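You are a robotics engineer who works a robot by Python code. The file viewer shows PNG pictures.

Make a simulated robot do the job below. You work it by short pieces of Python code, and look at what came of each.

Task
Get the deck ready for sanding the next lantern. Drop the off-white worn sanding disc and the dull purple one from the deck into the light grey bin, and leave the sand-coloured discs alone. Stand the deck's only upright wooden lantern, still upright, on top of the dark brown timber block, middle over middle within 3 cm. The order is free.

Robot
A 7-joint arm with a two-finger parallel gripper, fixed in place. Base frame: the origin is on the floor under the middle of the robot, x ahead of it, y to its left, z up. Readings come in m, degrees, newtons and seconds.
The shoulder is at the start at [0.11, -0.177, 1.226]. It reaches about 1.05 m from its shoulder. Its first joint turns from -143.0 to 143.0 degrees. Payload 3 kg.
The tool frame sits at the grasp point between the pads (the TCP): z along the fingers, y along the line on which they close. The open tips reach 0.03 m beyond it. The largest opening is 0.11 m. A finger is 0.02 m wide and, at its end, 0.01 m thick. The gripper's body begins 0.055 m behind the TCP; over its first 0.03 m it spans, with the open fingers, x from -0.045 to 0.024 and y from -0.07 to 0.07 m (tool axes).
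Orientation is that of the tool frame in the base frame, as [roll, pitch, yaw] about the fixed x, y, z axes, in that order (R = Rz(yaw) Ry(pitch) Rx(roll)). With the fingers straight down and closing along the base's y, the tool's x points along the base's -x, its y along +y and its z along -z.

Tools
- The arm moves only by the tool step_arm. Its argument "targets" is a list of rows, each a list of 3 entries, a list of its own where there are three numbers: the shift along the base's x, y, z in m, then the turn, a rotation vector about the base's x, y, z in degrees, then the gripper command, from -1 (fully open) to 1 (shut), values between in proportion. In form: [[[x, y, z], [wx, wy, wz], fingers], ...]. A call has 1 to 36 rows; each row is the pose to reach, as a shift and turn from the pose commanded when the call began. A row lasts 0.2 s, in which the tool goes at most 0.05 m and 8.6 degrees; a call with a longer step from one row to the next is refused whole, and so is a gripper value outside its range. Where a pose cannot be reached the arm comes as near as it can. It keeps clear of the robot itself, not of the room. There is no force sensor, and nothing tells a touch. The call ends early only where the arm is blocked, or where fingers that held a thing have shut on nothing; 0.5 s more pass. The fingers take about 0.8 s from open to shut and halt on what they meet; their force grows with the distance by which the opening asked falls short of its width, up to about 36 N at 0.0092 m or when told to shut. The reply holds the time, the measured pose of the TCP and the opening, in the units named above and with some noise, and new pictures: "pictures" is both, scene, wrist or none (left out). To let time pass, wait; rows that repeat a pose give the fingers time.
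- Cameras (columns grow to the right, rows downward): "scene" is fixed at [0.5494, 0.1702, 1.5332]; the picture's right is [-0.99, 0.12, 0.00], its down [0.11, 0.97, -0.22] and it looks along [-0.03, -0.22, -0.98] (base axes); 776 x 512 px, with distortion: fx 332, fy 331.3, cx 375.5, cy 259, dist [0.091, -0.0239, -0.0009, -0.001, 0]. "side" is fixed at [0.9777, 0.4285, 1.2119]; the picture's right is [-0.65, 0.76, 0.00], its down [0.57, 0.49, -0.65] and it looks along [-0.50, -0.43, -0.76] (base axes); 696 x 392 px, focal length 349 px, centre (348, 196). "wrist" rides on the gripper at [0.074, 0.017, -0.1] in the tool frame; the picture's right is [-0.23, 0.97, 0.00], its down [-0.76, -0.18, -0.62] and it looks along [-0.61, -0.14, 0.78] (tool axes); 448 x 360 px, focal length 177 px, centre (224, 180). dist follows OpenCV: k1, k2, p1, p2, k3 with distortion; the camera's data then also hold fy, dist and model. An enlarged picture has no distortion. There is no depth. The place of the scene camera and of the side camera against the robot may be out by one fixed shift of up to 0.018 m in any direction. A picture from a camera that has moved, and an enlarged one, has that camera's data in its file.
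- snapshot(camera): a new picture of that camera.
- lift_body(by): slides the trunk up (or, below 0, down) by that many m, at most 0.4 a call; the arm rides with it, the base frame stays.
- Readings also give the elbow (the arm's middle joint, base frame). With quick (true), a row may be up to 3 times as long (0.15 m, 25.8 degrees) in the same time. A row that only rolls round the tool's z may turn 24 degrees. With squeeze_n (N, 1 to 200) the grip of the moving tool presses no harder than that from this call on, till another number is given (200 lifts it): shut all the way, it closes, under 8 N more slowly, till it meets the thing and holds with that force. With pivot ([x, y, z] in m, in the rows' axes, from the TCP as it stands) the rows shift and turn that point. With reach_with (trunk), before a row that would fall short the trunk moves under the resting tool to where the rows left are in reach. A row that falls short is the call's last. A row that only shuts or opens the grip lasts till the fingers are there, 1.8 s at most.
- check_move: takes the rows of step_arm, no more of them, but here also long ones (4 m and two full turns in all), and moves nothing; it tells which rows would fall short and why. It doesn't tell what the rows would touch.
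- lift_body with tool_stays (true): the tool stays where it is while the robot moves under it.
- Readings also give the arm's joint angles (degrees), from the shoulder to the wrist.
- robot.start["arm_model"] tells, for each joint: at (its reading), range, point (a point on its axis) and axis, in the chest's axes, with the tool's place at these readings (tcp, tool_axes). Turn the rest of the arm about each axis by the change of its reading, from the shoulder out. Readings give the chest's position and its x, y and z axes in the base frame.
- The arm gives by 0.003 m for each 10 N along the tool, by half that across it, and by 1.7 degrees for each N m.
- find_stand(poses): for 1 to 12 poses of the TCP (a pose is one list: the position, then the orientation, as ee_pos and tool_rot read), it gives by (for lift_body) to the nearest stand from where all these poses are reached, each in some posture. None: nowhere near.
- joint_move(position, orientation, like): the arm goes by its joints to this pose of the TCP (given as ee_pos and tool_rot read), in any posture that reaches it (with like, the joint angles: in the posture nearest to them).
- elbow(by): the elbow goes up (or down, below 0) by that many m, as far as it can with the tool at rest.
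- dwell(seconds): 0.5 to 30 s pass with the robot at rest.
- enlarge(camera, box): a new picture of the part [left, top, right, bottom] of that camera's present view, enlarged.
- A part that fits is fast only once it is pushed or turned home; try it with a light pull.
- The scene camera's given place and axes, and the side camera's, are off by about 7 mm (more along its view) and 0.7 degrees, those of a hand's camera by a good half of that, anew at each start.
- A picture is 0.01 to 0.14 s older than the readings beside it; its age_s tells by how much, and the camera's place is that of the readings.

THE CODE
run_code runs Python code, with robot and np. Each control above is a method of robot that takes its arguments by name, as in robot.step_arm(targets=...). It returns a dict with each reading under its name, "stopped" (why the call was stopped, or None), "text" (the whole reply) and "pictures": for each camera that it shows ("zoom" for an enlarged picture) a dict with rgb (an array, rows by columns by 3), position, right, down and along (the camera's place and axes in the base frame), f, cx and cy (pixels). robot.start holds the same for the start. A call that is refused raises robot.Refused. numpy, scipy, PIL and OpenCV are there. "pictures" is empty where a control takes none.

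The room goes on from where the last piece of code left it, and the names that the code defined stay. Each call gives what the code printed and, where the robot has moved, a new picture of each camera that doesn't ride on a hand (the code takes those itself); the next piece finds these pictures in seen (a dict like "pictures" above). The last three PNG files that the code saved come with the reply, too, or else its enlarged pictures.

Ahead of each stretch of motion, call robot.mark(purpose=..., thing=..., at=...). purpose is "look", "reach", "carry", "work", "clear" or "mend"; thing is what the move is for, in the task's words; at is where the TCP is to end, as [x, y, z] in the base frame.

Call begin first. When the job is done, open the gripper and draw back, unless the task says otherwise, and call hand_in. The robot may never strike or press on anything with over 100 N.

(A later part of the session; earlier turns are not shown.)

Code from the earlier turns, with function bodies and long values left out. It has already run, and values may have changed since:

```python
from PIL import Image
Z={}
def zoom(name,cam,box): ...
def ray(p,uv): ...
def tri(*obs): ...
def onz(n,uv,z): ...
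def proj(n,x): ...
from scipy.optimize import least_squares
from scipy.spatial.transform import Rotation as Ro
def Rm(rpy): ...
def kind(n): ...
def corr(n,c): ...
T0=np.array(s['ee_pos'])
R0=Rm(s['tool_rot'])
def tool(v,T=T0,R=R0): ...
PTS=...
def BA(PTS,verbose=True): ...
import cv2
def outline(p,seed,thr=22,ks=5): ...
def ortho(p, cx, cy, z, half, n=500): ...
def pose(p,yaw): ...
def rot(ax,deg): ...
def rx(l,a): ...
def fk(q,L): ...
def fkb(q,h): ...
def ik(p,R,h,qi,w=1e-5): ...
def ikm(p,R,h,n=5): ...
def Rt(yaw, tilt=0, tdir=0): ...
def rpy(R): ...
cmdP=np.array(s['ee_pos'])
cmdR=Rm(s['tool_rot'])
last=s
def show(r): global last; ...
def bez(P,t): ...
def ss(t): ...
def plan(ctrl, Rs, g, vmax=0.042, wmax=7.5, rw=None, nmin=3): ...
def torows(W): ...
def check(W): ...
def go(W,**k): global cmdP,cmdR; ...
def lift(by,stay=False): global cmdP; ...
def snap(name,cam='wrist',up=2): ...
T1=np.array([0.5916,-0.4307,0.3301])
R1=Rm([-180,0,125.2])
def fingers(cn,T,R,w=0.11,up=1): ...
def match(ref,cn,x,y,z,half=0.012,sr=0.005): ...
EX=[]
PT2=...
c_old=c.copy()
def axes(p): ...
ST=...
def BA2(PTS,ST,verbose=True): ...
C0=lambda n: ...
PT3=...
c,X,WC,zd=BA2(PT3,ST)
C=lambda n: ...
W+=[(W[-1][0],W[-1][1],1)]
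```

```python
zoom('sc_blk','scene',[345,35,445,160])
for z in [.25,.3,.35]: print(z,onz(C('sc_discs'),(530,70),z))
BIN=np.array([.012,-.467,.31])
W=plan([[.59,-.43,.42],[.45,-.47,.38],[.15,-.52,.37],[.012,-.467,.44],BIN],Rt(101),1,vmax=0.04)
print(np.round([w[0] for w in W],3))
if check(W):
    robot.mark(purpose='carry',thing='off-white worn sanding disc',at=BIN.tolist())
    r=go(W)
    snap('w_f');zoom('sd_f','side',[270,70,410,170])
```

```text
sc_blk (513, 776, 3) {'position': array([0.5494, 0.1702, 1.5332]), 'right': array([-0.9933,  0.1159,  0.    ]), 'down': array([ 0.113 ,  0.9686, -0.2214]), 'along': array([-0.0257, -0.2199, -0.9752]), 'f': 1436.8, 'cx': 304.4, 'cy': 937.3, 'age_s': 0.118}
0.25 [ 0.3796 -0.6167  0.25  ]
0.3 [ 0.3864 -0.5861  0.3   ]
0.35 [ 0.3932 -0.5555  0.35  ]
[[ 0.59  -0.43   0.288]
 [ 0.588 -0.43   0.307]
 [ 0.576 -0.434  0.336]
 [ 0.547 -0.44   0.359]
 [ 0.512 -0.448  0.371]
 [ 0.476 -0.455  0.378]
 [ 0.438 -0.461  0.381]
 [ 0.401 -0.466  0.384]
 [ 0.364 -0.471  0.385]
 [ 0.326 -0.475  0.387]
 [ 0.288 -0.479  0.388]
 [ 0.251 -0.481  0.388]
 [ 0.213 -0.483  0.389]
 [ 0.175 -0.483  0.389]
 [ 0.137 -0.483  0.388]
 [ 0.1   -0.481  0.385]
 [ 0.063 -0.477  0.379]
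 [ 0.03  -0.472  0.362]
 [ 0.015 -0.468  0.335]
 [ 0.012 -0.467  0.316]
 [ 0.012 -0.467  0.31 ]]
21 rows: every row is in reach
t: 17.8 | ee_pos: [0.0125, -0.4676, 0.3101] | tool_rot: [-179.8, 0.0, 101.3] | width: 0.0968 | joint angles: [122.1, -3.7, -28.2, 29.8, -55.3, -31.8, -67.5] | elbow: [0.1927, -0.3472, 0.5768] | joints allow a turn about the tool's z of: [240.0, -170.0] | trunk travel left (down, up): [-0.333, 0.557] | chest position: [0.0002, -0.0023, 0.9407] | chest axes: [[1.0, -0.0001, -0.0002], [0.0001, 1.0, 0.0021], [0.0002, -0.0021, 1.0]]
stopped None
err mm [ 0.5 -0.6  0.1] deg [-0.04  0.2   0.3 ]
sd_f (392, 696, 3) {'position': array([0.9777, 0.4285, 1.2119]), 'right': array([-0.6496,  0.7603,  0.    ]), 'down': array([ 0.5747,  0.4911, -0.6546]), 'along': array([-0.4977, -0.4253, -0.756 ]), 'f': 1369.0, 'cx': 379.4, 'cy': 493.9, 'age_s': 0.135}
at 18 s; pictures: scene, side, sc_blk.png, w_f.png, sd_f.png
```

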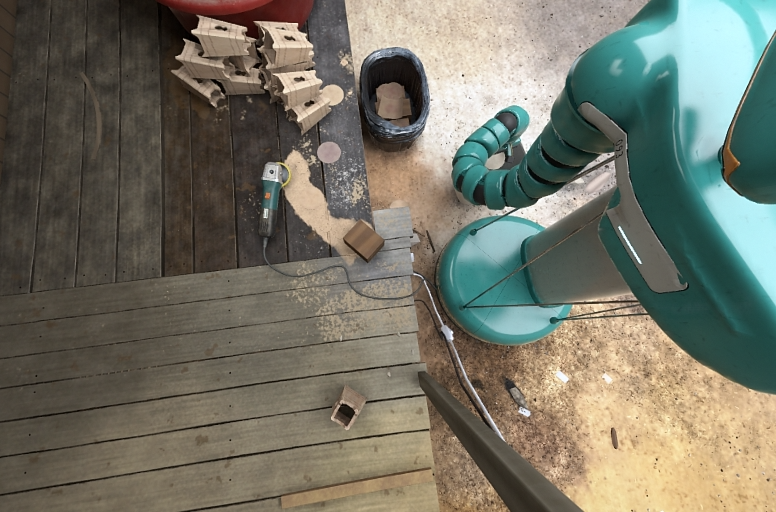

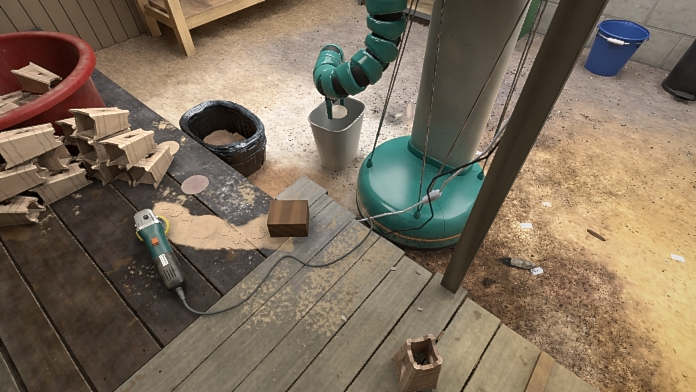

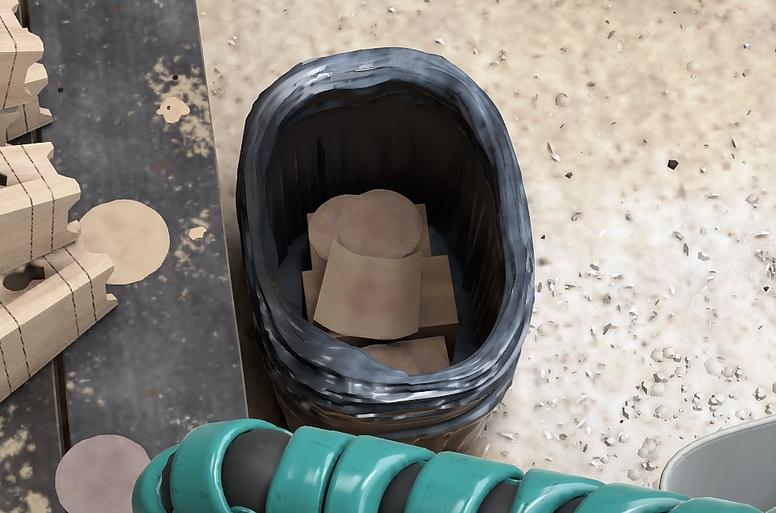

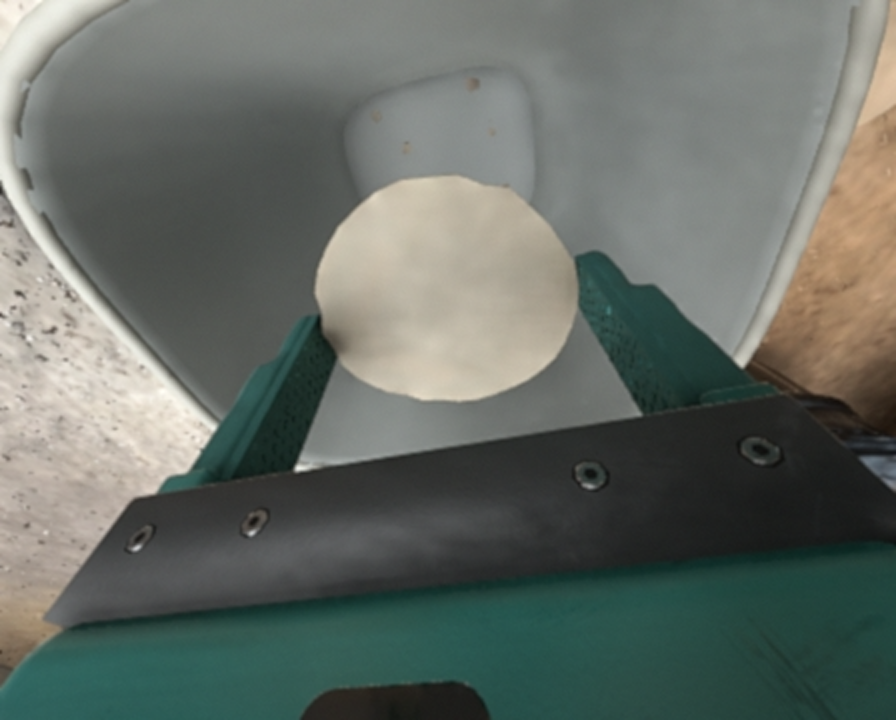

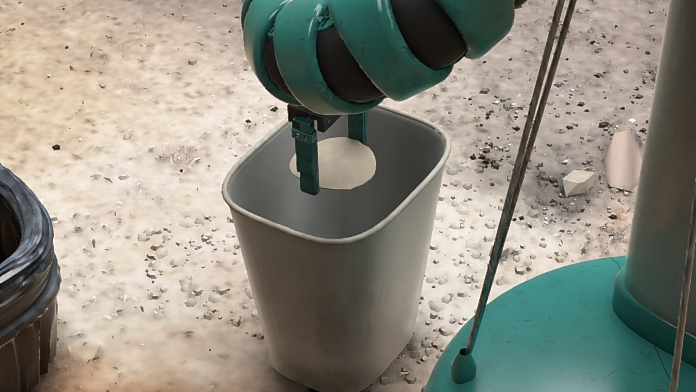

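```python
robot.mark(purpose='clear',thing='off-white worn sanding disc',at=BIN.tolist())
r=go([(cmdP,cmdR,-1)])
snap('w_g')
zoom('sc_pu','scene',[309,135,349,170]);zoom('sd_pu','side',[175,170,215,200])
from scipy.ndimage import map_coordinates, gaussian_filter1d
def edge(p,cen,th,z):
    rr=np.linspace(.043,.057,141);n=np.array([np.cos(th),np.sin(th),0]);t=np.array([-n[1],n[0],0]);acc=0
    for o in np.linspace(-.002,.002,9):
        uv=np.array([proj(p,np.array([cen[0],cen[1],z])+n*x+t*o) for x in rr])
        acc=acc+map_coordinates(p['rgb'][:,:,0].astype(float),[uv[:,1],uv[:,0]],order=1)
    g=gaussian_filter1d(acc,4,order=1);return rr[np.argmin(g)]
cen=np.array([.6687,-.5988])
for a in range(0,360,15):
    th=np.radians(a);n=np.array([np.cos(th),np.sin(th)]);A=[];b=[]
    for cn in ['sc_d2','sd_d2','w_d2']:
        if cn=='w_d2' and (a<50 or a>310): continue
        p=C(cn);v=(cen+n*.05-p['position'][:2])/(p['position'][2]-zd);A.append([1,v@n]);b.append(edge(p,cen,th,zd))
    print(a,np.round(np.array(b)*1e3,1),np.round(np.array(A)[:,1],2),np.round(np.linalg.lstsq(A,b,rcond=None)[0]*1e3,1))
```

```text
t: 18.3 | ee_pos: [0.0127, -0.4676, 0.3101] | tool_rot: [-179.7, -0.1, 101.3] | width: 0.1101 | joint angles: [122.0, -3.7, -28.2, 29.8, -55.3, -31.8, -67.4] | elbow: [0.1944, -0.3443, 0.5788] | joints allow a turn about the tool's z of: [240.0, -170.0] | trunk travel left (down, up): [-0.333, 0.557] | chest position: [0.0002, -0.0022, 0.9407] | chest axes: [[1.0, 0.0, -0.0002], [0.0, 1.0, 0.0021], [0.0002, -0.0021, 1.0]]
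stopped None
err mm [ 0.7 -0.6  0.1] deg [0.04 0.31 0.3 ]
sc_pu (513, 776, 3) {'position': array([0.5494, 0.1702, 1.5332]), 'right': array([-0.9933,  0.1159,  0.    ]), 'down': array([ 0.113 ,  0.9686, -0.2214]), 'along': array([-0.0257, -0.2199, -0.9752]), 'f': 4955.6, 'cx': 1073.7, 'cy': 1829.9, 'age_s': 0.119}
sd_pu (392, 696, 3) {'position': array([0.9777, 0.4285, 1.2119]), 'right': array([-0.6496,  0.7603,  0.    ]), 'down': array([ 0.5747,  0.4911, -0.6546]), 'along': array([-0.4977, -0.4253, -0.756 ]), 'f': 4563.4, 'cx': 2347.2, 'cy': 339.7, 'age_s': 0.116}
0 [49.8 49.4] [ 0.13 -0.27] [49.7  1. ]
15 [49.7 49.1] [-0.03 -0.53] [49.7  1.2]
30 [49.9 49.3] [-0.18 -0.76] [50.1  1. ]
45 [50.1 49.5] [-0.32 -0.93] [50.4  1. ]
60 [49.8 49.4 50.7] [-0.43 -1.03  0.16] [50.4  1.1]
75 [49.8 49.4 50.5] [-0.52 -1.06 -0.18] [50.6  1.2]
90 [48.6 48.4 48.6] [-0.56 -1.01 -0.5 ] [48.8  0.4]
105 [49.5 49.4 48.9] [-0.56 -0.9  -0.77] [49.7  0.6]
120 [49.3 49.1 49. ] [-0.52 -0.71 -0.99] [49.6  0.6]
135 [49.7 49.9 48.8] [-0.45 -0.48 -1.13] [50.5  1.5]
150 [49.7 50.2 48.7] [-0.34 -0.21 -1.19] [50.3  1.4]
165 [49.4 49.7 49.1] [-0.2   0.08 -1.15] [49.6  0.4]
180 [48.9 49.4 47.6] [-0.05  0.37 -1.03] [48.9  1.3]
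195 [49.4 50.1 48.5] [ 0.11  0.64 -0.83] [49.4  1.1]
210 [49.1 49.8 48.4] [ 0.26  0.86 -0.57] [48.9  1. ]
225 [49.8 50.5 49. ] [ 0.4   1.03 -0.26] [49.3  1.2]
240 [50.  50.5 49.3] [0.51 1.14 0.08] [49.3  1.1]
255 [50.1 50.5 50.1] [0.59 1.16 0.42] [49.8  0.6]
270 [49.7 50.1 50.2] [0.64 1.12 0.74] [49.6  0.5]
285 [49.1 49.4 50.1] [0.64 1.   1.02] [47.9  1.8]
300 [50.  50.  51.5] [0.6  0.82 1.23] [48.3  2.5]
315 [49.7 49.6] [0.53 0.58] [50.7 -1.8]
330 [50.1 50.1] [0.42 0.31] [50.1 -0. ]
345 [50.  49.6] [0.28 0.02] [49.6  1.5]
at 18 s; pictures: scene, side, w_g.png, sc_pu.png, sd_pu.png
```

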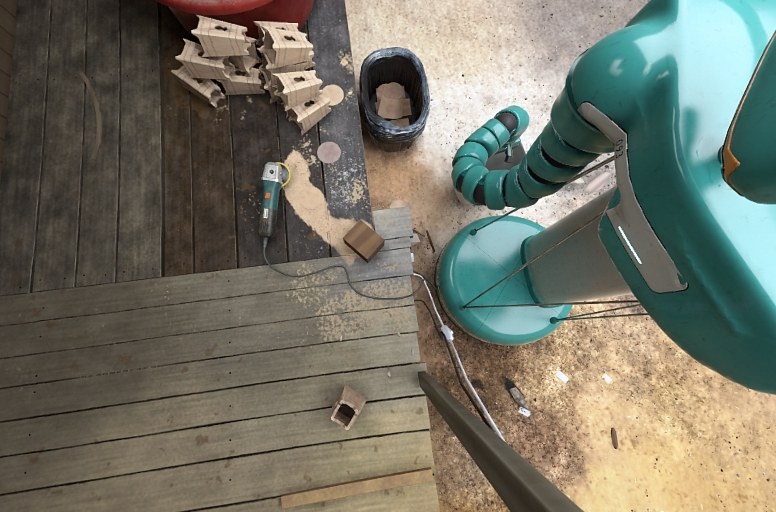

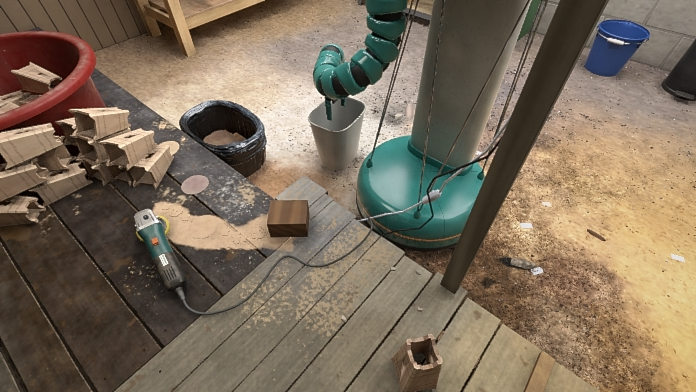

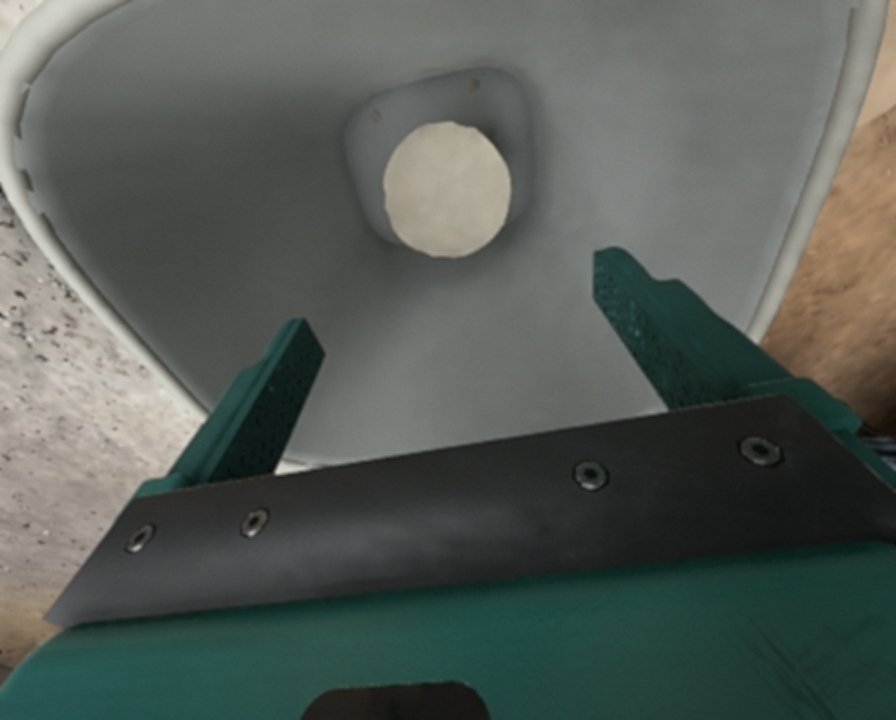

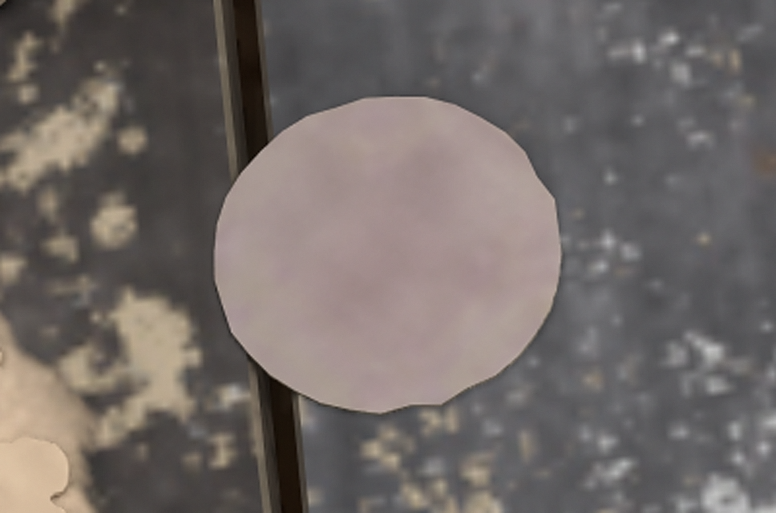

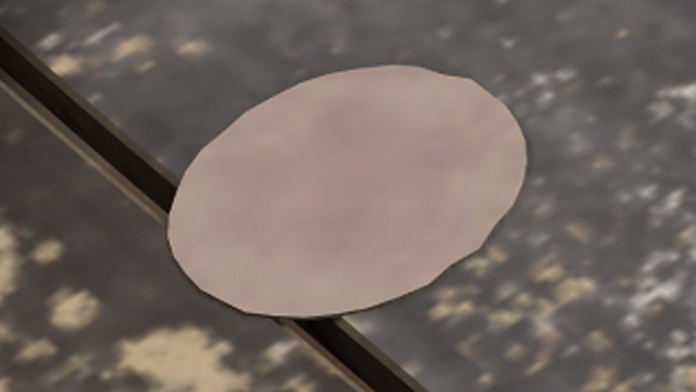

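```python
PU=np.array([.6690,-.5988])
SH=np.array([.1115,-.176]);ur=(PU-SH)/np.linalg.norm(PU-SH);print(np.linalg.norm(PU-SH),np.degrees(np.arctan2(ur[1],ur[0])))
qs=np.array([50,15,-12,10,-15,-25,-30.])
for r_ in [.62,.65,.68]:
    for t in [10,18,25]:
        out=[]
        for h in [.9425,.78,.615]:
            q,e=ik(np.r_[SH+ur*r_,.37],Rt(165,t,-37),h,qs);out.append((np.round(q).tolist(),round(e,4)))
        print(r_,t,out)
CH=np.array([0.0015,-0.0005,0])
for yaw in [143,160,175]:
    for t in [0,1,2,3]:
        q,e=ik(np.r_[PU,.280],Rt(yaw,t,yaw-180),.612,qs);print(yaw,t,np.round(q,1),round(e,4))
for t in [0,1,2,3,4]:
    print(t,robot.find_stand(poses=[[*PU,.28+.03]+rpy(Rt(160,t,-20))])['text'])
```

```text
0.6996899956409267 -37.17615789986712
0.62 10 [([55.0, 15.0, -13.0, 12.0, -18.0, -28.0, -24.0], np.float64(0.0)), ([57.0, 15.0, -20.0, 19.0, -30.0, -38.0, -30.0], np.float64(0.0)), ([87.0, 26.0, -36.0, 10.0, -17.0, -39.0, -11.0], np.float64(0.0108))]
0.62 18 [([55.0, 12.0, -13.0, 15.0, -20.0, -27.0, -27.0], np.float64(0.0)), ([53.0, 13.0, -19.0, 22.0, -32.0, -37.0, -34.0], np.float64(0.0)), ([72.0, 18.0, -36.0, 19.0, -52.0, -39.0, -34.0], np.float64(0.0154))]
0.62 25 [([54.0, 10.0, -13.0, 17.0, -20.0, -25.0, -30.0], np.float64(0.0)), ([51.0, 11.0, -18.0, 24.0, -30.0, -35.0, -37.0], np.float64(0.0)), ([62.0, 16.0, -33.0, 23.0, -56.0, -39.0, -42.0], np.float64(0.0))]
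0.65 10 [([50.0, 18.0, -9.0, 8.0, -10.0, -25.0, -20.0], np.float64(0.0)), ([59.0, 18.0, -18.0, 15.0, -23.0, -36.0, -25.0], np.float64(0.0)), ([80.0, 26.0, -31.0, 11.0, -16.0, -39.0, -13.0], np.float64(0.0))]
0.65 18 [([54.0, 15.0, -12.0, 12.0, -16.0, -25.0, -23.0], np.float64(0.0)), ([56.0, 15.0, -18.0, 19.0, -27.0, -35.0, -30.0], np.float64(0.0)), ([76.0, 21.0, -34.0, 16.0, -37.0, -39.0, -24.0], np.float64(0.0))]
0.65 25 [([54.0, 12.0, -12.0, 14.0, -18.0, -23.0, -26.0], np.float64(0.0)), ([54.0, 13.0, -18.0, 21.0, -28.0, -33.0, -33.0], np.float64(0.0)), ([62.0, 18.0, -28.0, 21.0, -43.0, -39.0, -35.0], np.float64(0.0))]
0.68 10 [([37.0, 23.0, -0.0, 0.0, 0.0, -20.0, -22.0], np.float64(0.0073)), ([56.0, 21.0, -14.0, 12.0, -14.0, -34.0, -21.0], np.float64(0.0)), ([66.0, 26.0, -21.0, 11.0, -10.0, -39.0, -15.0], np.float64(0.0))]
0.68 18 [([49.0, 18.0, -8.0, 7.0, -9.0, -22.0, -20.0], np.float64(0.0)), ([57.0, 17.0, -17.0, 15.0, -21.0, -33.0, -25.0], np.float64(0.0)), ([66.0, 23.0, -24.0, 16.0, -23.0, -39.0, -22.0], np.float64(0.0))]
0.68 25 [([52.0, 15.0, -10.0, 10.0, -14.0, -21.0, -22.0], np.float64(0.0)), ([56.0, 15.0, -17.0, 18.0, -24.0, -32.0, -28.0], np.float64(0.0)), ([59.0, 20.0, -22.0, 20.0, -29.0, -39.0, -29.0], np.float64(0.0))]
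143 0 [ 37.3  30.9  -0.    0.7   0.1 -31.7  -0.3] 0.0038
143 1 [ 37.4  30.8  -0.1   0.8   0.1 -31.5  -0.2] 0.0006
143 2 [ 42.   28.9  -3.2   4.   -0.3 -33.5   1.4] 0.0
143 3 [ 44.5  27.9  -5.    5.5  -1.1 -34.3   2.1] 0.0
160 0 [ 37.3  30.9  -0.    0.7   0.1 -31.7 -17.3] 0.0039
160 1 [ 37.4  30.8  -0.    0.8   0.4 -31.5 -17.3] 0.0008
160 2 [ 42.3  29.1  -3.3   3.6   0.3 -33.3 -15.7] 0.0
160 3 [ 45.2  28.1  -5.2   5.1  -0.1 -34.1 -14.9] 0.0
175 0 [ 37.3  30.9  -0.    0.7   0.1 -31.7 -32.2] 0.004
175 1 [ 37.5  30.8  -0.    0.7   0.6 -31.5 -32.4] 0.0013
175 2 [ 41.8  29.5  -2.8   3.    1.  -32.9 -31.1] 0.0
175 3 [ 45.   28.5  -4.8   4.5   0.9 -33.7 -30.2] 0.0
0 by: None
1 by: -0.3
2 by: -0.3
3 by: -0.3
4 by: -0.3
at 18 s; pictures: scene, side
```

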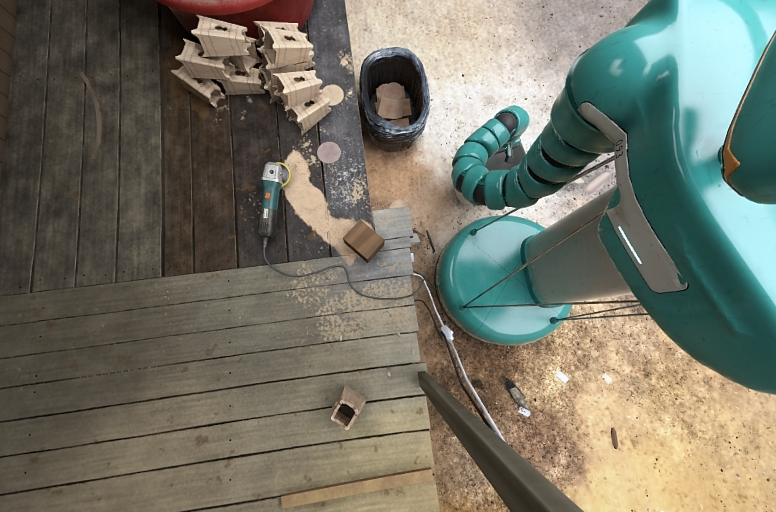

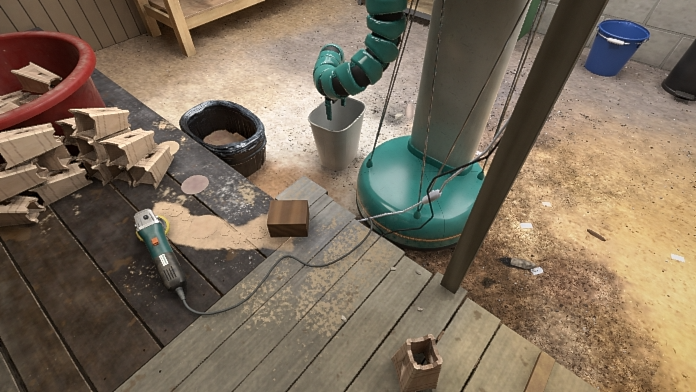

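```python
MID=np.r_[SH+ur*.668,.355]
W=plan([[.012,-.467,.44],[.15,-.49,.40],[.5,-.52,.42],MID],[Rt(120),Rt(161,15,-30)],-1,vmax=0.046,rw=[0,.4,1])
print(np.round([w[0] for w in W],3))
if check(W):
    robot.mark(purpose='reach',thing='dull purple sanding disc',at=[*PU.tolist(),.280])
    r=go(W)
    if r['stopped'] is None:
        r=lift(-0.325,stay=True)
        snap('w_h')
        ST.append(dict(T=np.array(r['ee_pos']),R=Rm(r['tool_rot']),pics=['w_h']))
```

```text
[[ 0.012 -0.467  0.317]
 [ 0.015 -0.468  0.339]
 [ 0.033 -0.47   0.37 ]
 [ 0.071 -0.475  0.391]
 [ 0.113 -0.481  0.4  ]
 [ 0.156 -0.487  0.404]
 [ 0.199 -0.492  0.406]
 [ 0.243 -0.498  0.407]
 [ 0.286 -0.504  0.406]
 [ 0.329 -0.511  0.404]
 [ 0.372 -0.517  0.402]
 [ 0.415 -0.524  0.399]
 [ 0.458 -0.532  0.395]
 [ 0.501 -0.54   0.389]
 [ 0.543 -0.549  0.383]
 [ 0.584 -0.56   0.374]
 [ 0.618 -0.57   0.365]
 [ 0.637 -0.577  0.358]
 [ 0.644 -0.58   0.355]]
19 rows: every row is in reach
t: 23.6 | ee_pos: [0.6449, -0.5797, 0.3537] | tool_rot: [-177.1, 14.7, 161.3] | width: 0.1101 | joint angles: [61.2, 21.4, -14.5, 0.6, -13.0, -18.3, -11.1] | elbow: [0.4227, -0.4497, 0.6814] | joints allow a turn about the tool's z of: [190.0, -160.0] | trunk travel left (down, up): [-0.333, 0.557] | chest position: [0.0023, -0.0013, 0.9408] | chest axes: [[1.0, 0.0002, -0.0017], [-0.0002, 1.0, 0.0027], [0.0017, -0.0027, 1.0]]
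stopped None
err mm [ 1.2 -0.  -1.3] deg [ 0.03  0.01 -0.07]
t: 29.3 | ee_pos: [0.6439, -0.5803, 0.3547] | tool_rot: [-177.1, 14.7, 161.3] | width: 0.1101 | joint angles: [84.0, 25.1, -33.4, 9.9, -16.9, -35.8, -8.1] | elbow: [0.4027, -0.4519, 0.5212] | trunk travel left (down, up): [-0.008, 0.882] | chest position: [0.0021, -0.0018, 0.6168] | chest axes: [[1.0, 0.0, -0.0016], [0.0, 1.0, 0.0028], [0.0016, -0.0028, 1.0]]
stopped None
err mm [ 0.2 -0.6 -0.3]
at 29 s; pictures: scene, side, w_h.png
```

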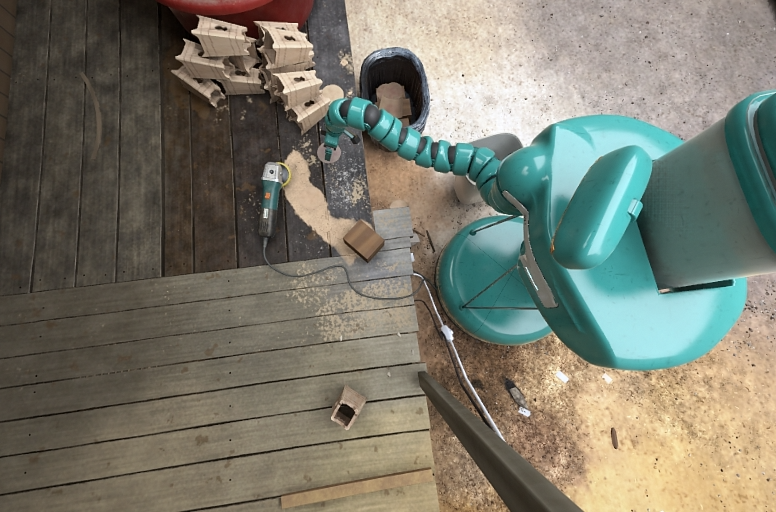

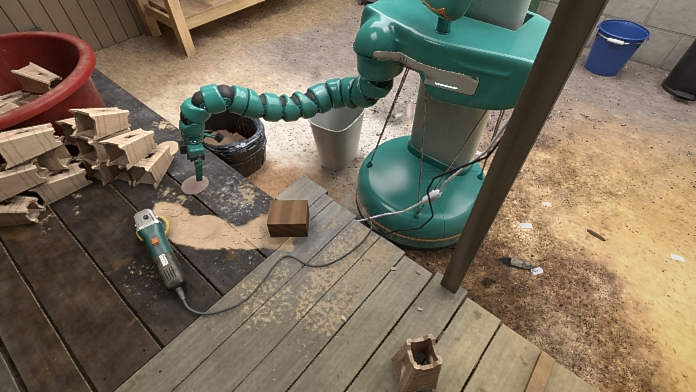

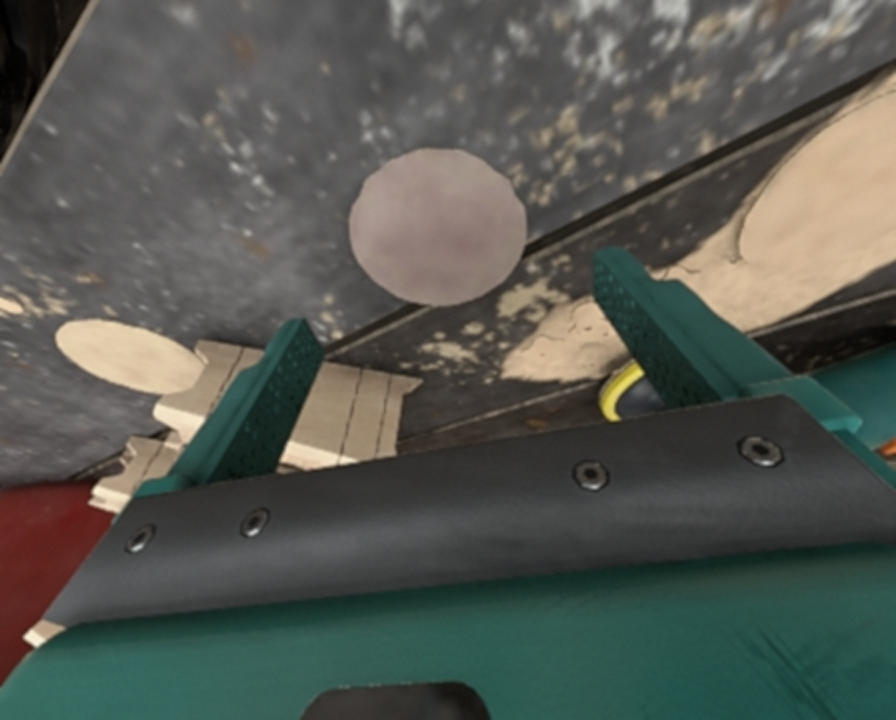

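```python
MR=Ro.from_matrix([st['R'].T@axes(Z[st['pics'][0]]) for st in ST[:3]]).mean().as_matrix()
MP=np.array([.074,.017,-.1])+MR@c[12:15];MRc=MR@Ro.from_rotvec(c[15:18]).as_matrix()
def wcam(n,T,R):
    p=dict(Z[n]);p['position']=T+R@MP;p['right'],p['down'],p['along']=(R@MRc).T;WC[n]=p;return p
def circ(p,cen,z):
    A=[];b=[]
    for a in range(0,360,10):
        th=np.radians(a);A.append([1,np.cos(th),np.sin(th)]);b.append(edge(p,cen,th,z))
    x=np.linalg.lstsq(A,b,rcond=None)[0];return x[0],cen+x[1:]
p=wcam('w_h',ST[-1]['T'],ST[-1]['R'])
rad,cc=circ(p,PU,zd+.001);print(rad,cc,circ(C('sc_pu'),PU,zd+.001))
if np.linalg.norm(cc-PU)<.003:
    PG=(cc+PU)/2+0.0005*np.array([.945,-.326]);RGp=Rt(161,2,-19)
    W=plan([np.r_[PG,.325],np.r_[PG,.287]],[RGp,RGp],-1,vmax=0.022,rw=[0,.85,1])
    ok=check(W+[(np.r_[PG,.279],RGp,-1)])
    if ok:
        r=go(W)
        zoom('w_i','wrist',[120,55,330,224]);T2=np.array(r['ee_pos']);R2=Rm(r['tool_rot'])
        print(circ(wcam('w_i',T2,R2),PU,zd+.001))
        zoom('sd_i','side',[160,150,240,200])
```

```text
0.049738888888888874 [ 0.66670252 -0.59865365] (np.float64(0.04955555555555555), array([ 0.66857567, -0.59815663]))
7 rows: every row is in reach
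t: 31.1 | ee_pos: [0.6686, -0.5996, 0.2861] | tool_rot: [179.9, 1.9, 160.9] | width: 0.1101 | joint angles: [50.9, 31.2, -9.3, 0.4, 1.6, -31.1, -13.1] | elbow: [0.479, -0.4819, 0.5554] | joints allow a turn about the tool's z of: [190.0, -150.0] | trunk travel left (down, up): [-0.008, 0.882] | chest position: [0.0008, -0.0018, 0.6139] | chest axes: [[1.0, 0.0005, -0.002], [-0.0005, 1.0, 0.0029], [0.002, -0.0029, 1.0]]
stopped None
err mm [ 0.3 -0.7 -0.9] deg [ 0.13  0.06 -0.1 ]
w_i (360, 448, 3) {'position': array([ 0.6021, -0.5583,  0.3838]), 'right': array([0.5331, 0.8459, 0.0082]), 'down': array([ 0.6422, -0.4109,  0.6471]), 'along': array([ 0.5508, -0.3397, -0.7624]), 'f': 376.7, 'cx': 221.9, 'cy': 266.3, 'age_s': 0.128}
(np.float64(0.050302777777777787), array([ 0.66846825, -0.59920316]))
sd_i (392, 696, 3) {'position': array([0.9777, 0.4285, 1.2119]), 'right': array([-0.6496,  0.7603,  0.    ]), 'down': array([ 0.5747,  0.4911, -0.6546]), 'along': array([-0.4977, -0.4253, -0.756 ]), 'f': 2738.0, 'cx': 1508.3, 'cy': 360.6, 'age_s': 0.142}
at 31 s; pictures: scene, side, w_i.png, sd_i.png
```

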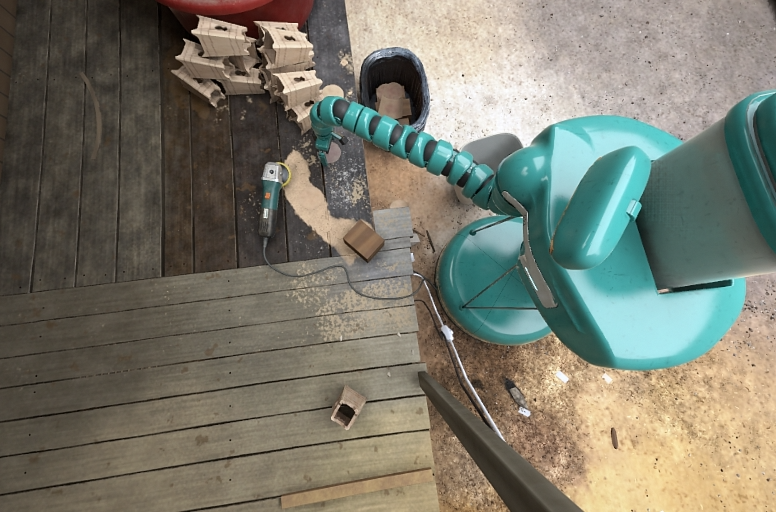

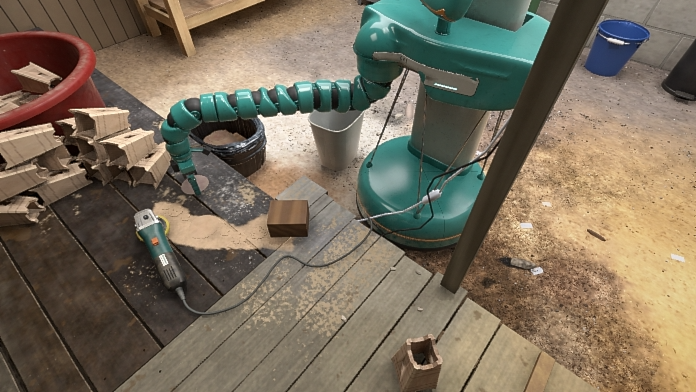

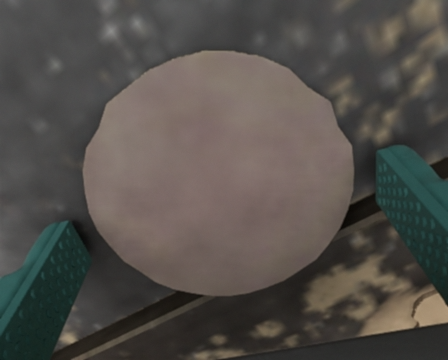

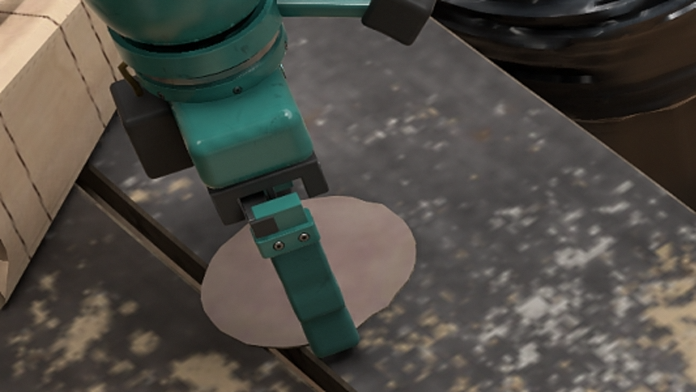

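```python
P=np.array([.6682,-.5985,.2804])
r=go([(P+[0,0,.0025],RGp,-1),(P,RGp,-1),(P,RGp,-1),(P,RGp,1)],squeeze_n=7)
zoom('w_j','wrist',[120,55,330,224]);T3=np.array(r['ee_pos']);R3=Rm(r['tool_rot'])
print(circ(wcam('w_j',T3,R3),PU,zd+.001))
Image.fromarray(cv2.resize(Z['w_j']['rgb'],None,fx=2,fy=2,interpolation=cv2.INTER_CUBIC)).save('w_j.png')
zoom('sd_j','side',[160,150,240,200])
```

```text
t: 33.7 | ee_pos: [0.6688, -0.5991, 0.2803] | tool_rot: [-180.0, 1.7, 161.0] | width: 0.0982 | joint angles: [50.0, 31.0, -8.7, 0.5, 1.2, -31.0, -13.3] | elbow: [0.478, -0.4785, 0.5511] | joints allow a turn about the tool's z of: [190.0, -150.0] | trunk travel left (down, up): [-0.008, 0.882] | chest position: [0.0007, -0.0018, 0.6139] | chest axes: [[1.0, 0.0, -0.0019], [0.0, 1.0, 0.0028], [0.0019, -0.0028, 1.0]]
stopped None
err mm [ 0.6 -0.6 -0.1] deg [ 0.1   0.28 -0.  ]
w_j (360, 448, 3) {'position': array([ 0.6021, -0.559 ,  0.3777]), 'right': array([0.5343, 0.8453, 0.0073]), 'down': array([ 0.6427, -0.4118,  0.6461]), 'along': array([ 0.5491, -0.3405, -0.7632]), 'f': 376.7, 'cx': 221.9, 'cy': 266.3, 'age_s': 0.121}
(np.float64(0.05007222222222221), array([ 0.66740221, -0.59834974]))
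sd_j (392, 696, 3) {'position': array([0.9777, 0.4285, 1.2119]), 'right': array([-0.6496,  0.7603,  0.    ]), 'down': array([ 0.5747,  0.4911, -0.6546]), 'along': array([-0.4977, -0.4253, -0.756 ]), 'f': 2738.0, 'cx': 1508.3, 'cy': 360.6, 'age_s': 0.135}
at 34 s; pictures: scene, side, w_j.png, sd_j.png
```

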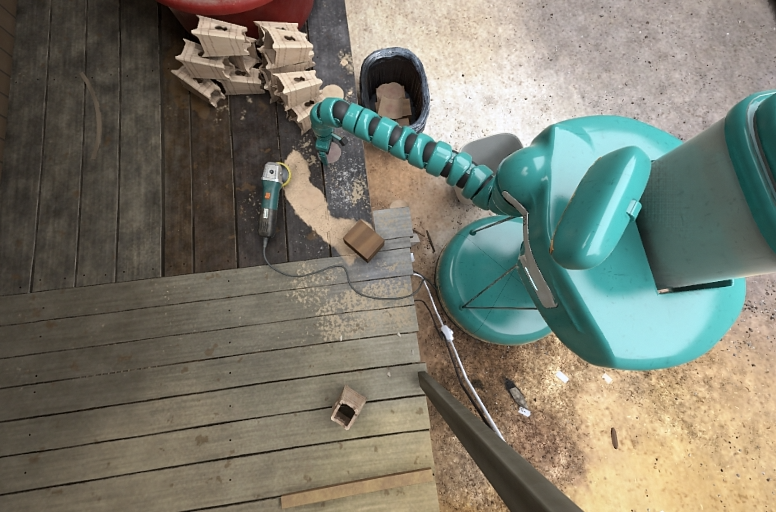

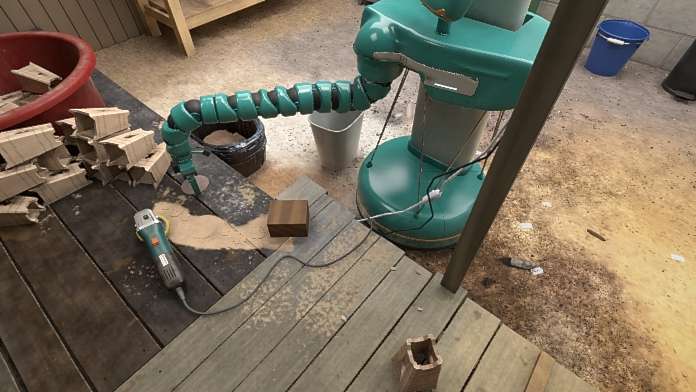

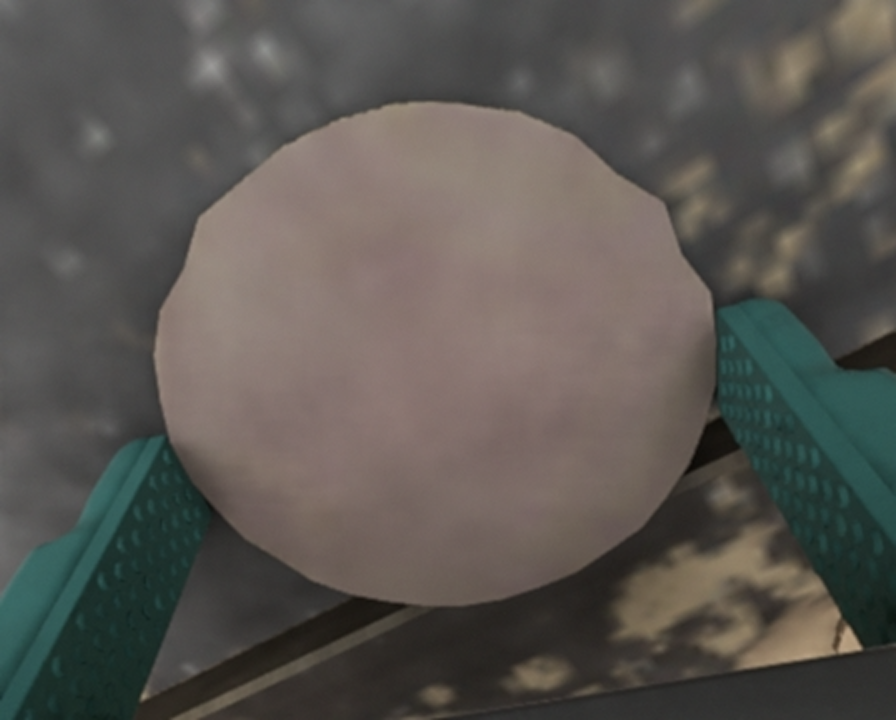

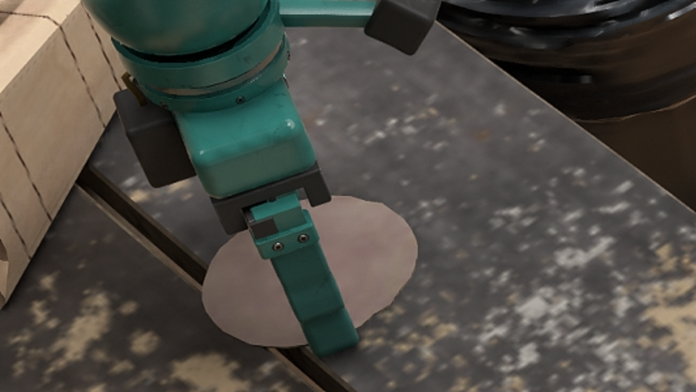

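```python
az=np.radians(-33);M2=np.r_[SH+0.642*np.array([np.cos(az),np.sin(az)]),.34];RM2=Rt(157,8,-25)
for h in [.614,.75,.925]: print(ik(M2,RM2,h,np.array(last['joint angles'])))
W=plan([P+[0,0,.04],M2],[RGp,RM2],1,vmax=0.016,rw=[0,.25,1])
if check(W):
    robot.mark(purpose='carry',thing='dull purple sanding disc',at=BIN.tolist())
    r=go(W)
    snap('w_k');zoom('sd_k','side',[150,120,270,200])
```

```text
(array([ 86.74235873,  31.8385298 , -35.01347723,   3.22263984,
         4.13813972, -32.27493835,   7.3248891 ]), np.float64(4.75749565029636e-06))
(array([ 83.21284388,  28.53238452, -32.8819711 ,  -0.94312557,
        -5.04162822, -25.50316177,   6.03633109]), np.float64(4.9996539675423215e-06))
(array([ 55.76360069,  21.19581975, -13.77917403,   1.63221049,
       -11.98022059, -21.72357437,  -4.22631102]), np.float64(3.8327625190320145e-06))
10 rows: every row is in reach
t: 36.7 | ee_pos: [0.6514, -0.5263, 0.3385] | tool_rot: [-179.7, 7.7, 157.2] | width: 0.0983 | joint angles: [86.5, 32.9, -35.2, 2.4, 7.0, -31.5, 8.1] | elbow: [0.4103, -0.4544, 0.5834] | joints allow a turn about the tool's z of: [170.0, -180.0] | trunk travel left (down, up): [-0.008, 0.882] | chest position: [0.0006, -0.0018, 0.6139] | chest axes: [[1.0, 0.0, -0.0017], [0.0, 1.0, 0.0028], [0.0017, -0.0028, 1.0]]
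stopped None
err mm [ 1.5 -0.6 -1.5] deg [0.1  0.28 0.18]
sd_k (392, 696, 3) {'position': array([0.9777, 0.4285, 1.2119]), 'right': array([-0.6496,  0.7603,  0.    ]), 'down': array([ 0.5747,  0.4911, -0.6546]), 'along': array([-0.4977, -0.4253, -0.756 ]), 'f': 1711.3, 'cx': 1024.2, 'cy': 372.4, 'age_s': 0.123}
at 37 s; pictures: scene, side, w_k.png, sd_k.png
```

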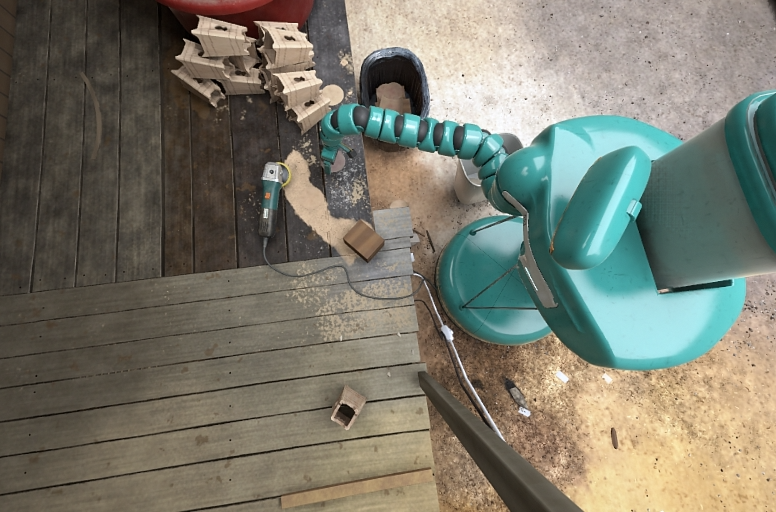

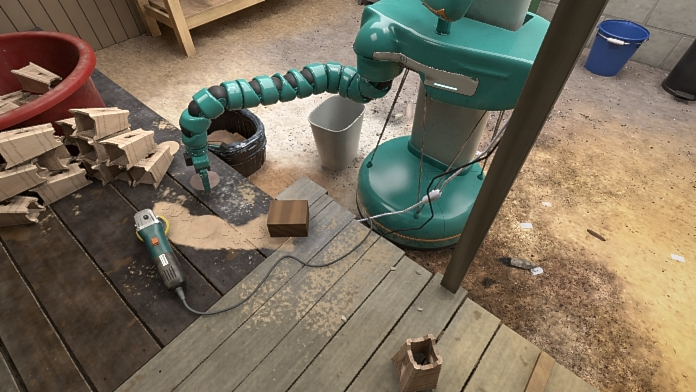

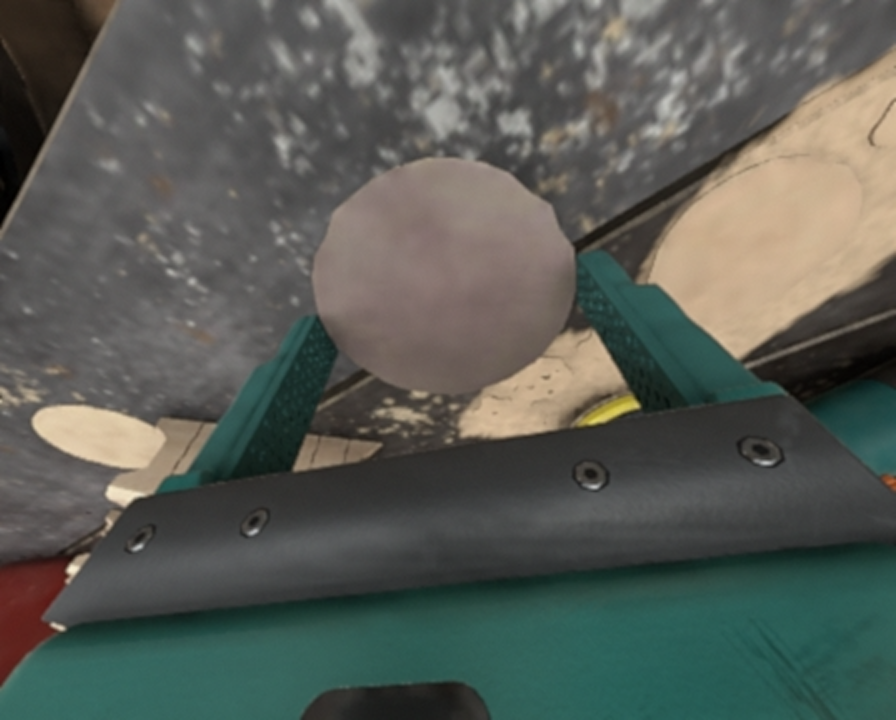

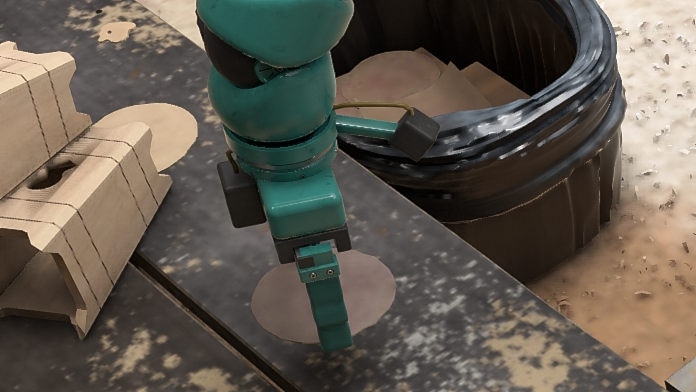

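```python
r=lift(0.32,stay=True)
if r['stopped'] is None and r['width']>0.09:
    W=plan([[.52,-.47,.37],[.15,-.50,.37],[.012,-.467,.41],BIN],[Rt(130),Rt(101)],1,vmax=0.033,rw=[0,.45,1])
    print(np.round([w[0] for w in W][::3],3))
    if check(W):
        r=go(W)
snap('w_l');zoom('sd_l2','side',[270,70,410,170])
```

```text
t: 38.7 | ee_pos: [0.6502, -0.5252, 0.3373] | tool_rot: [-179.7, 7.8, 157.2] | width: 0.0983 | joint angles: [86.7, 32.9, -35.3, 2.3, 7.0, -31.4, 8.1] | elbow: [0.4073, -0.456, 0.5792] | out of reach, approached as far as the arm can: row 1 | trunk travel left (down, up): [-0.006, 0.884] | chest position: [0.0006, -0.0018, 0.6139] | chest axes: [[1.0, 0.0, -0.0016], [0.0, 1.0, 0.0028], [0.0016, -0.0028, 1.0]]
stopped None
err mm [ 0.3  0.5 -2.7]
[[ 0.645 -0.524  0.341]
 [ 0.573 -0.506  0.352]
 [ 0.477 -0.495  0.361]
 [ 0.381 -0.49   0.367]
 [ 0.284 -0.486  0.372]
 [ 0.188 -0.482  0.375]
 [ 0.091 -0.476  0.372]
 [ 0.015 -0.468  0.331]]
24 rows: would fall short: row 3, 4, 5, 6, 7, 8, 9, 10, 11, 12, 13, 14, 15, 16, 17, 18, 19, 20, 21, 22, 23, 24 (row 3: joint 3, 6 at its end (1 is at the shoulder); short by 0.028 m and 2.0 degrees; the last pose is in reach with the trunk moved by 0.2 m; with reach_with the robot looks for a place from which the rows are in reach)
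sd_l2 (392, 696, 3) {'position': array([0.9777, 0.4285, 1.2119]), 'right': array([-0.6496,  0.7603,  0.    ]), 'down': array([ 0.5747,  0.4911, -0.6546]), 'along': array([-0.4977, -0.4253, -0.756 ]), 'f': 1369.0, 'cx': 379.4, 'cy': 493.9, 'age_s': 0.125}
at 39 s; pictures: scene, side, w_l.png, sd_l2.png
```

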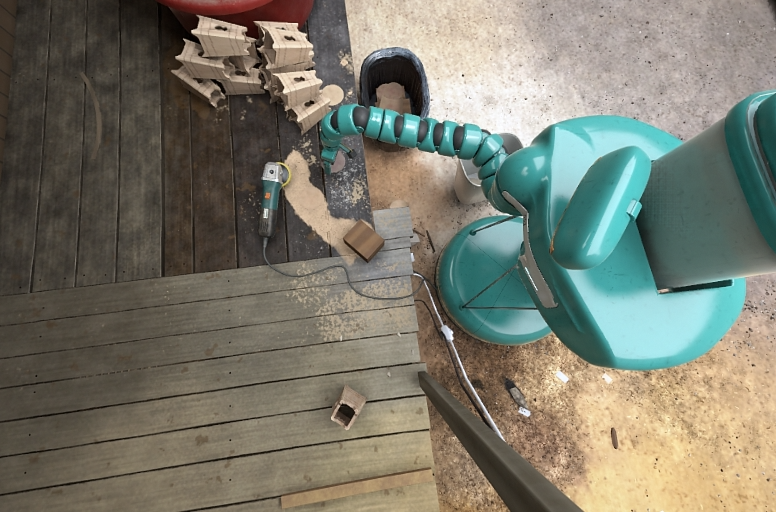

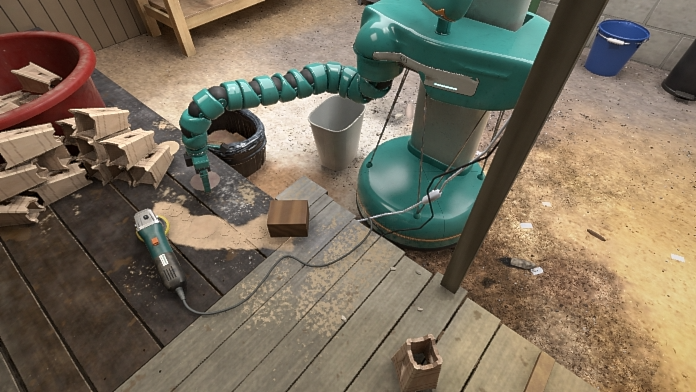

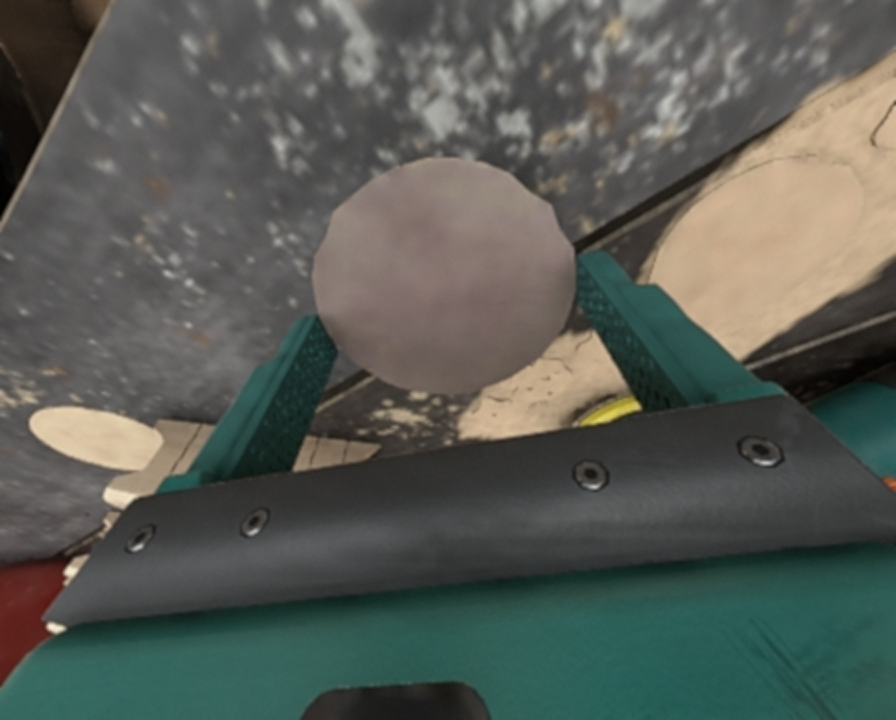

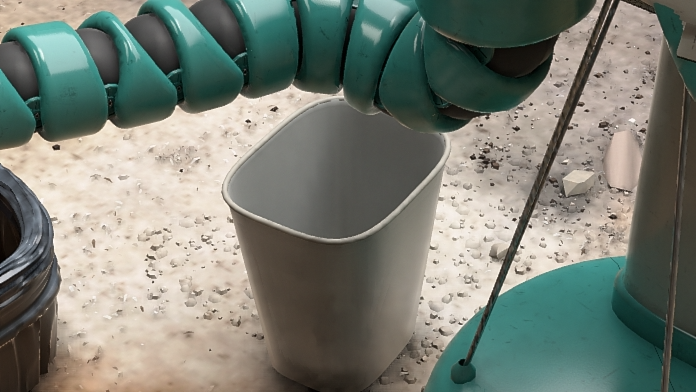

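```python
r=lift(0.28)
if r['stopped'] is None and r['width']>0.09:
    cmdP=np.array(r['ee_pos'])+[-.0005,0,.001]
    for ctrl in ([[.56,-.51,.42],[.2,-.52,.37],[.012,-.467,.40],BIN],[[.60,-.53,.38],[.2,-.53,.36],[.012,-.467,.39],BIN]):
        W=plan(ctrl,[Rt(135,4,-35),Rt(101)],1,vmax=0.034,rw=[0,.4,1])
        print(np.round([w[0] for w in W][::3],3))
        if check(W):
            r=go(W);break
snap('w_l');zoom('sd_l2','side',[270,70,410,170])
```

```text
t: 42.2 | ee_pos: [0.6502, -0.5246, 0.617] | tool_rot: [-179.7, 7.8, 157.2] | width: 0.0983 | joint angles: [86.9, 32.7, -35.4, 2.6, 6.5, -31.7, 8.2] | elbow: [0.4091, -0.4536, 0.8542] | trunk travel left (down, up): [-0.286, 0.604] | chest position: [0.0011, -0.0016, 0.891] | chest axes: [[1.0, 0.0, -0.0016], [0.0, 1.0, 0.0028], [0.0016, -0.0028, 1.0]]
stopped None
err mm [ 0.3  1.1 -3. ]
[[ 0.647 -0.524  0.613]
 [ 0.601 -0.52   0.549]
 [ 0.52  -0.516  0.489]
 [ 0.428 -0.512  0.447]
 [ 0.331 -0.507  0.418]
 [ 0.232 -0.499  0.396]
 [ 0.133 -0.488  0.379]
 [ 0.037 -0.473  0.351]
 [ 0.012 -0.467  0.31 ]]
25 rows: every row is in reach
t: 48.1 | ee_pos: [0.0121, -0.4684, 0.3107] | tool_rot: [179.8, -0.3, 101.4] | width: 0.0983 | joint angles: [114.0, -2.3, -30.2, 32.5, -62.3, -34.4, -70.4] | elbow: [0.2009, -0.3578, 0.5573] | joints allow a turn about the tool's z of: [240.0, -110.0] | trunk travel left (down, up): [-0.286, 0.604] | chest position: [-0.0005, -0.0016, 0.8942] | chest axes: [[1.0, 0.0, -0.0002], [0.0, 1.0, 0.0021], [0.0002, -0.0021, 1.0]]
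stopped None
err mm [ 0.1 -1.4  0.7] deg [ 0.33 -0.14  0.4 ]
sd_l2 (392, 696, 3) {'position': array([0.9777, 0.4285, 1.2119]), 'right': array([-0.6496,  0.7603,  0.    ]), 'down': array([ 0.5747,  0.4911, -0.6546]), 'along': array([-0.4977, -0.4253, -0.756 ]), 'f': 1369.0, 'cx': 379.4, 'cy': 493.9, 'age_s': 0.122}
at 48 s; pictures: scene, side, w_l.png, sd_l2.png
```

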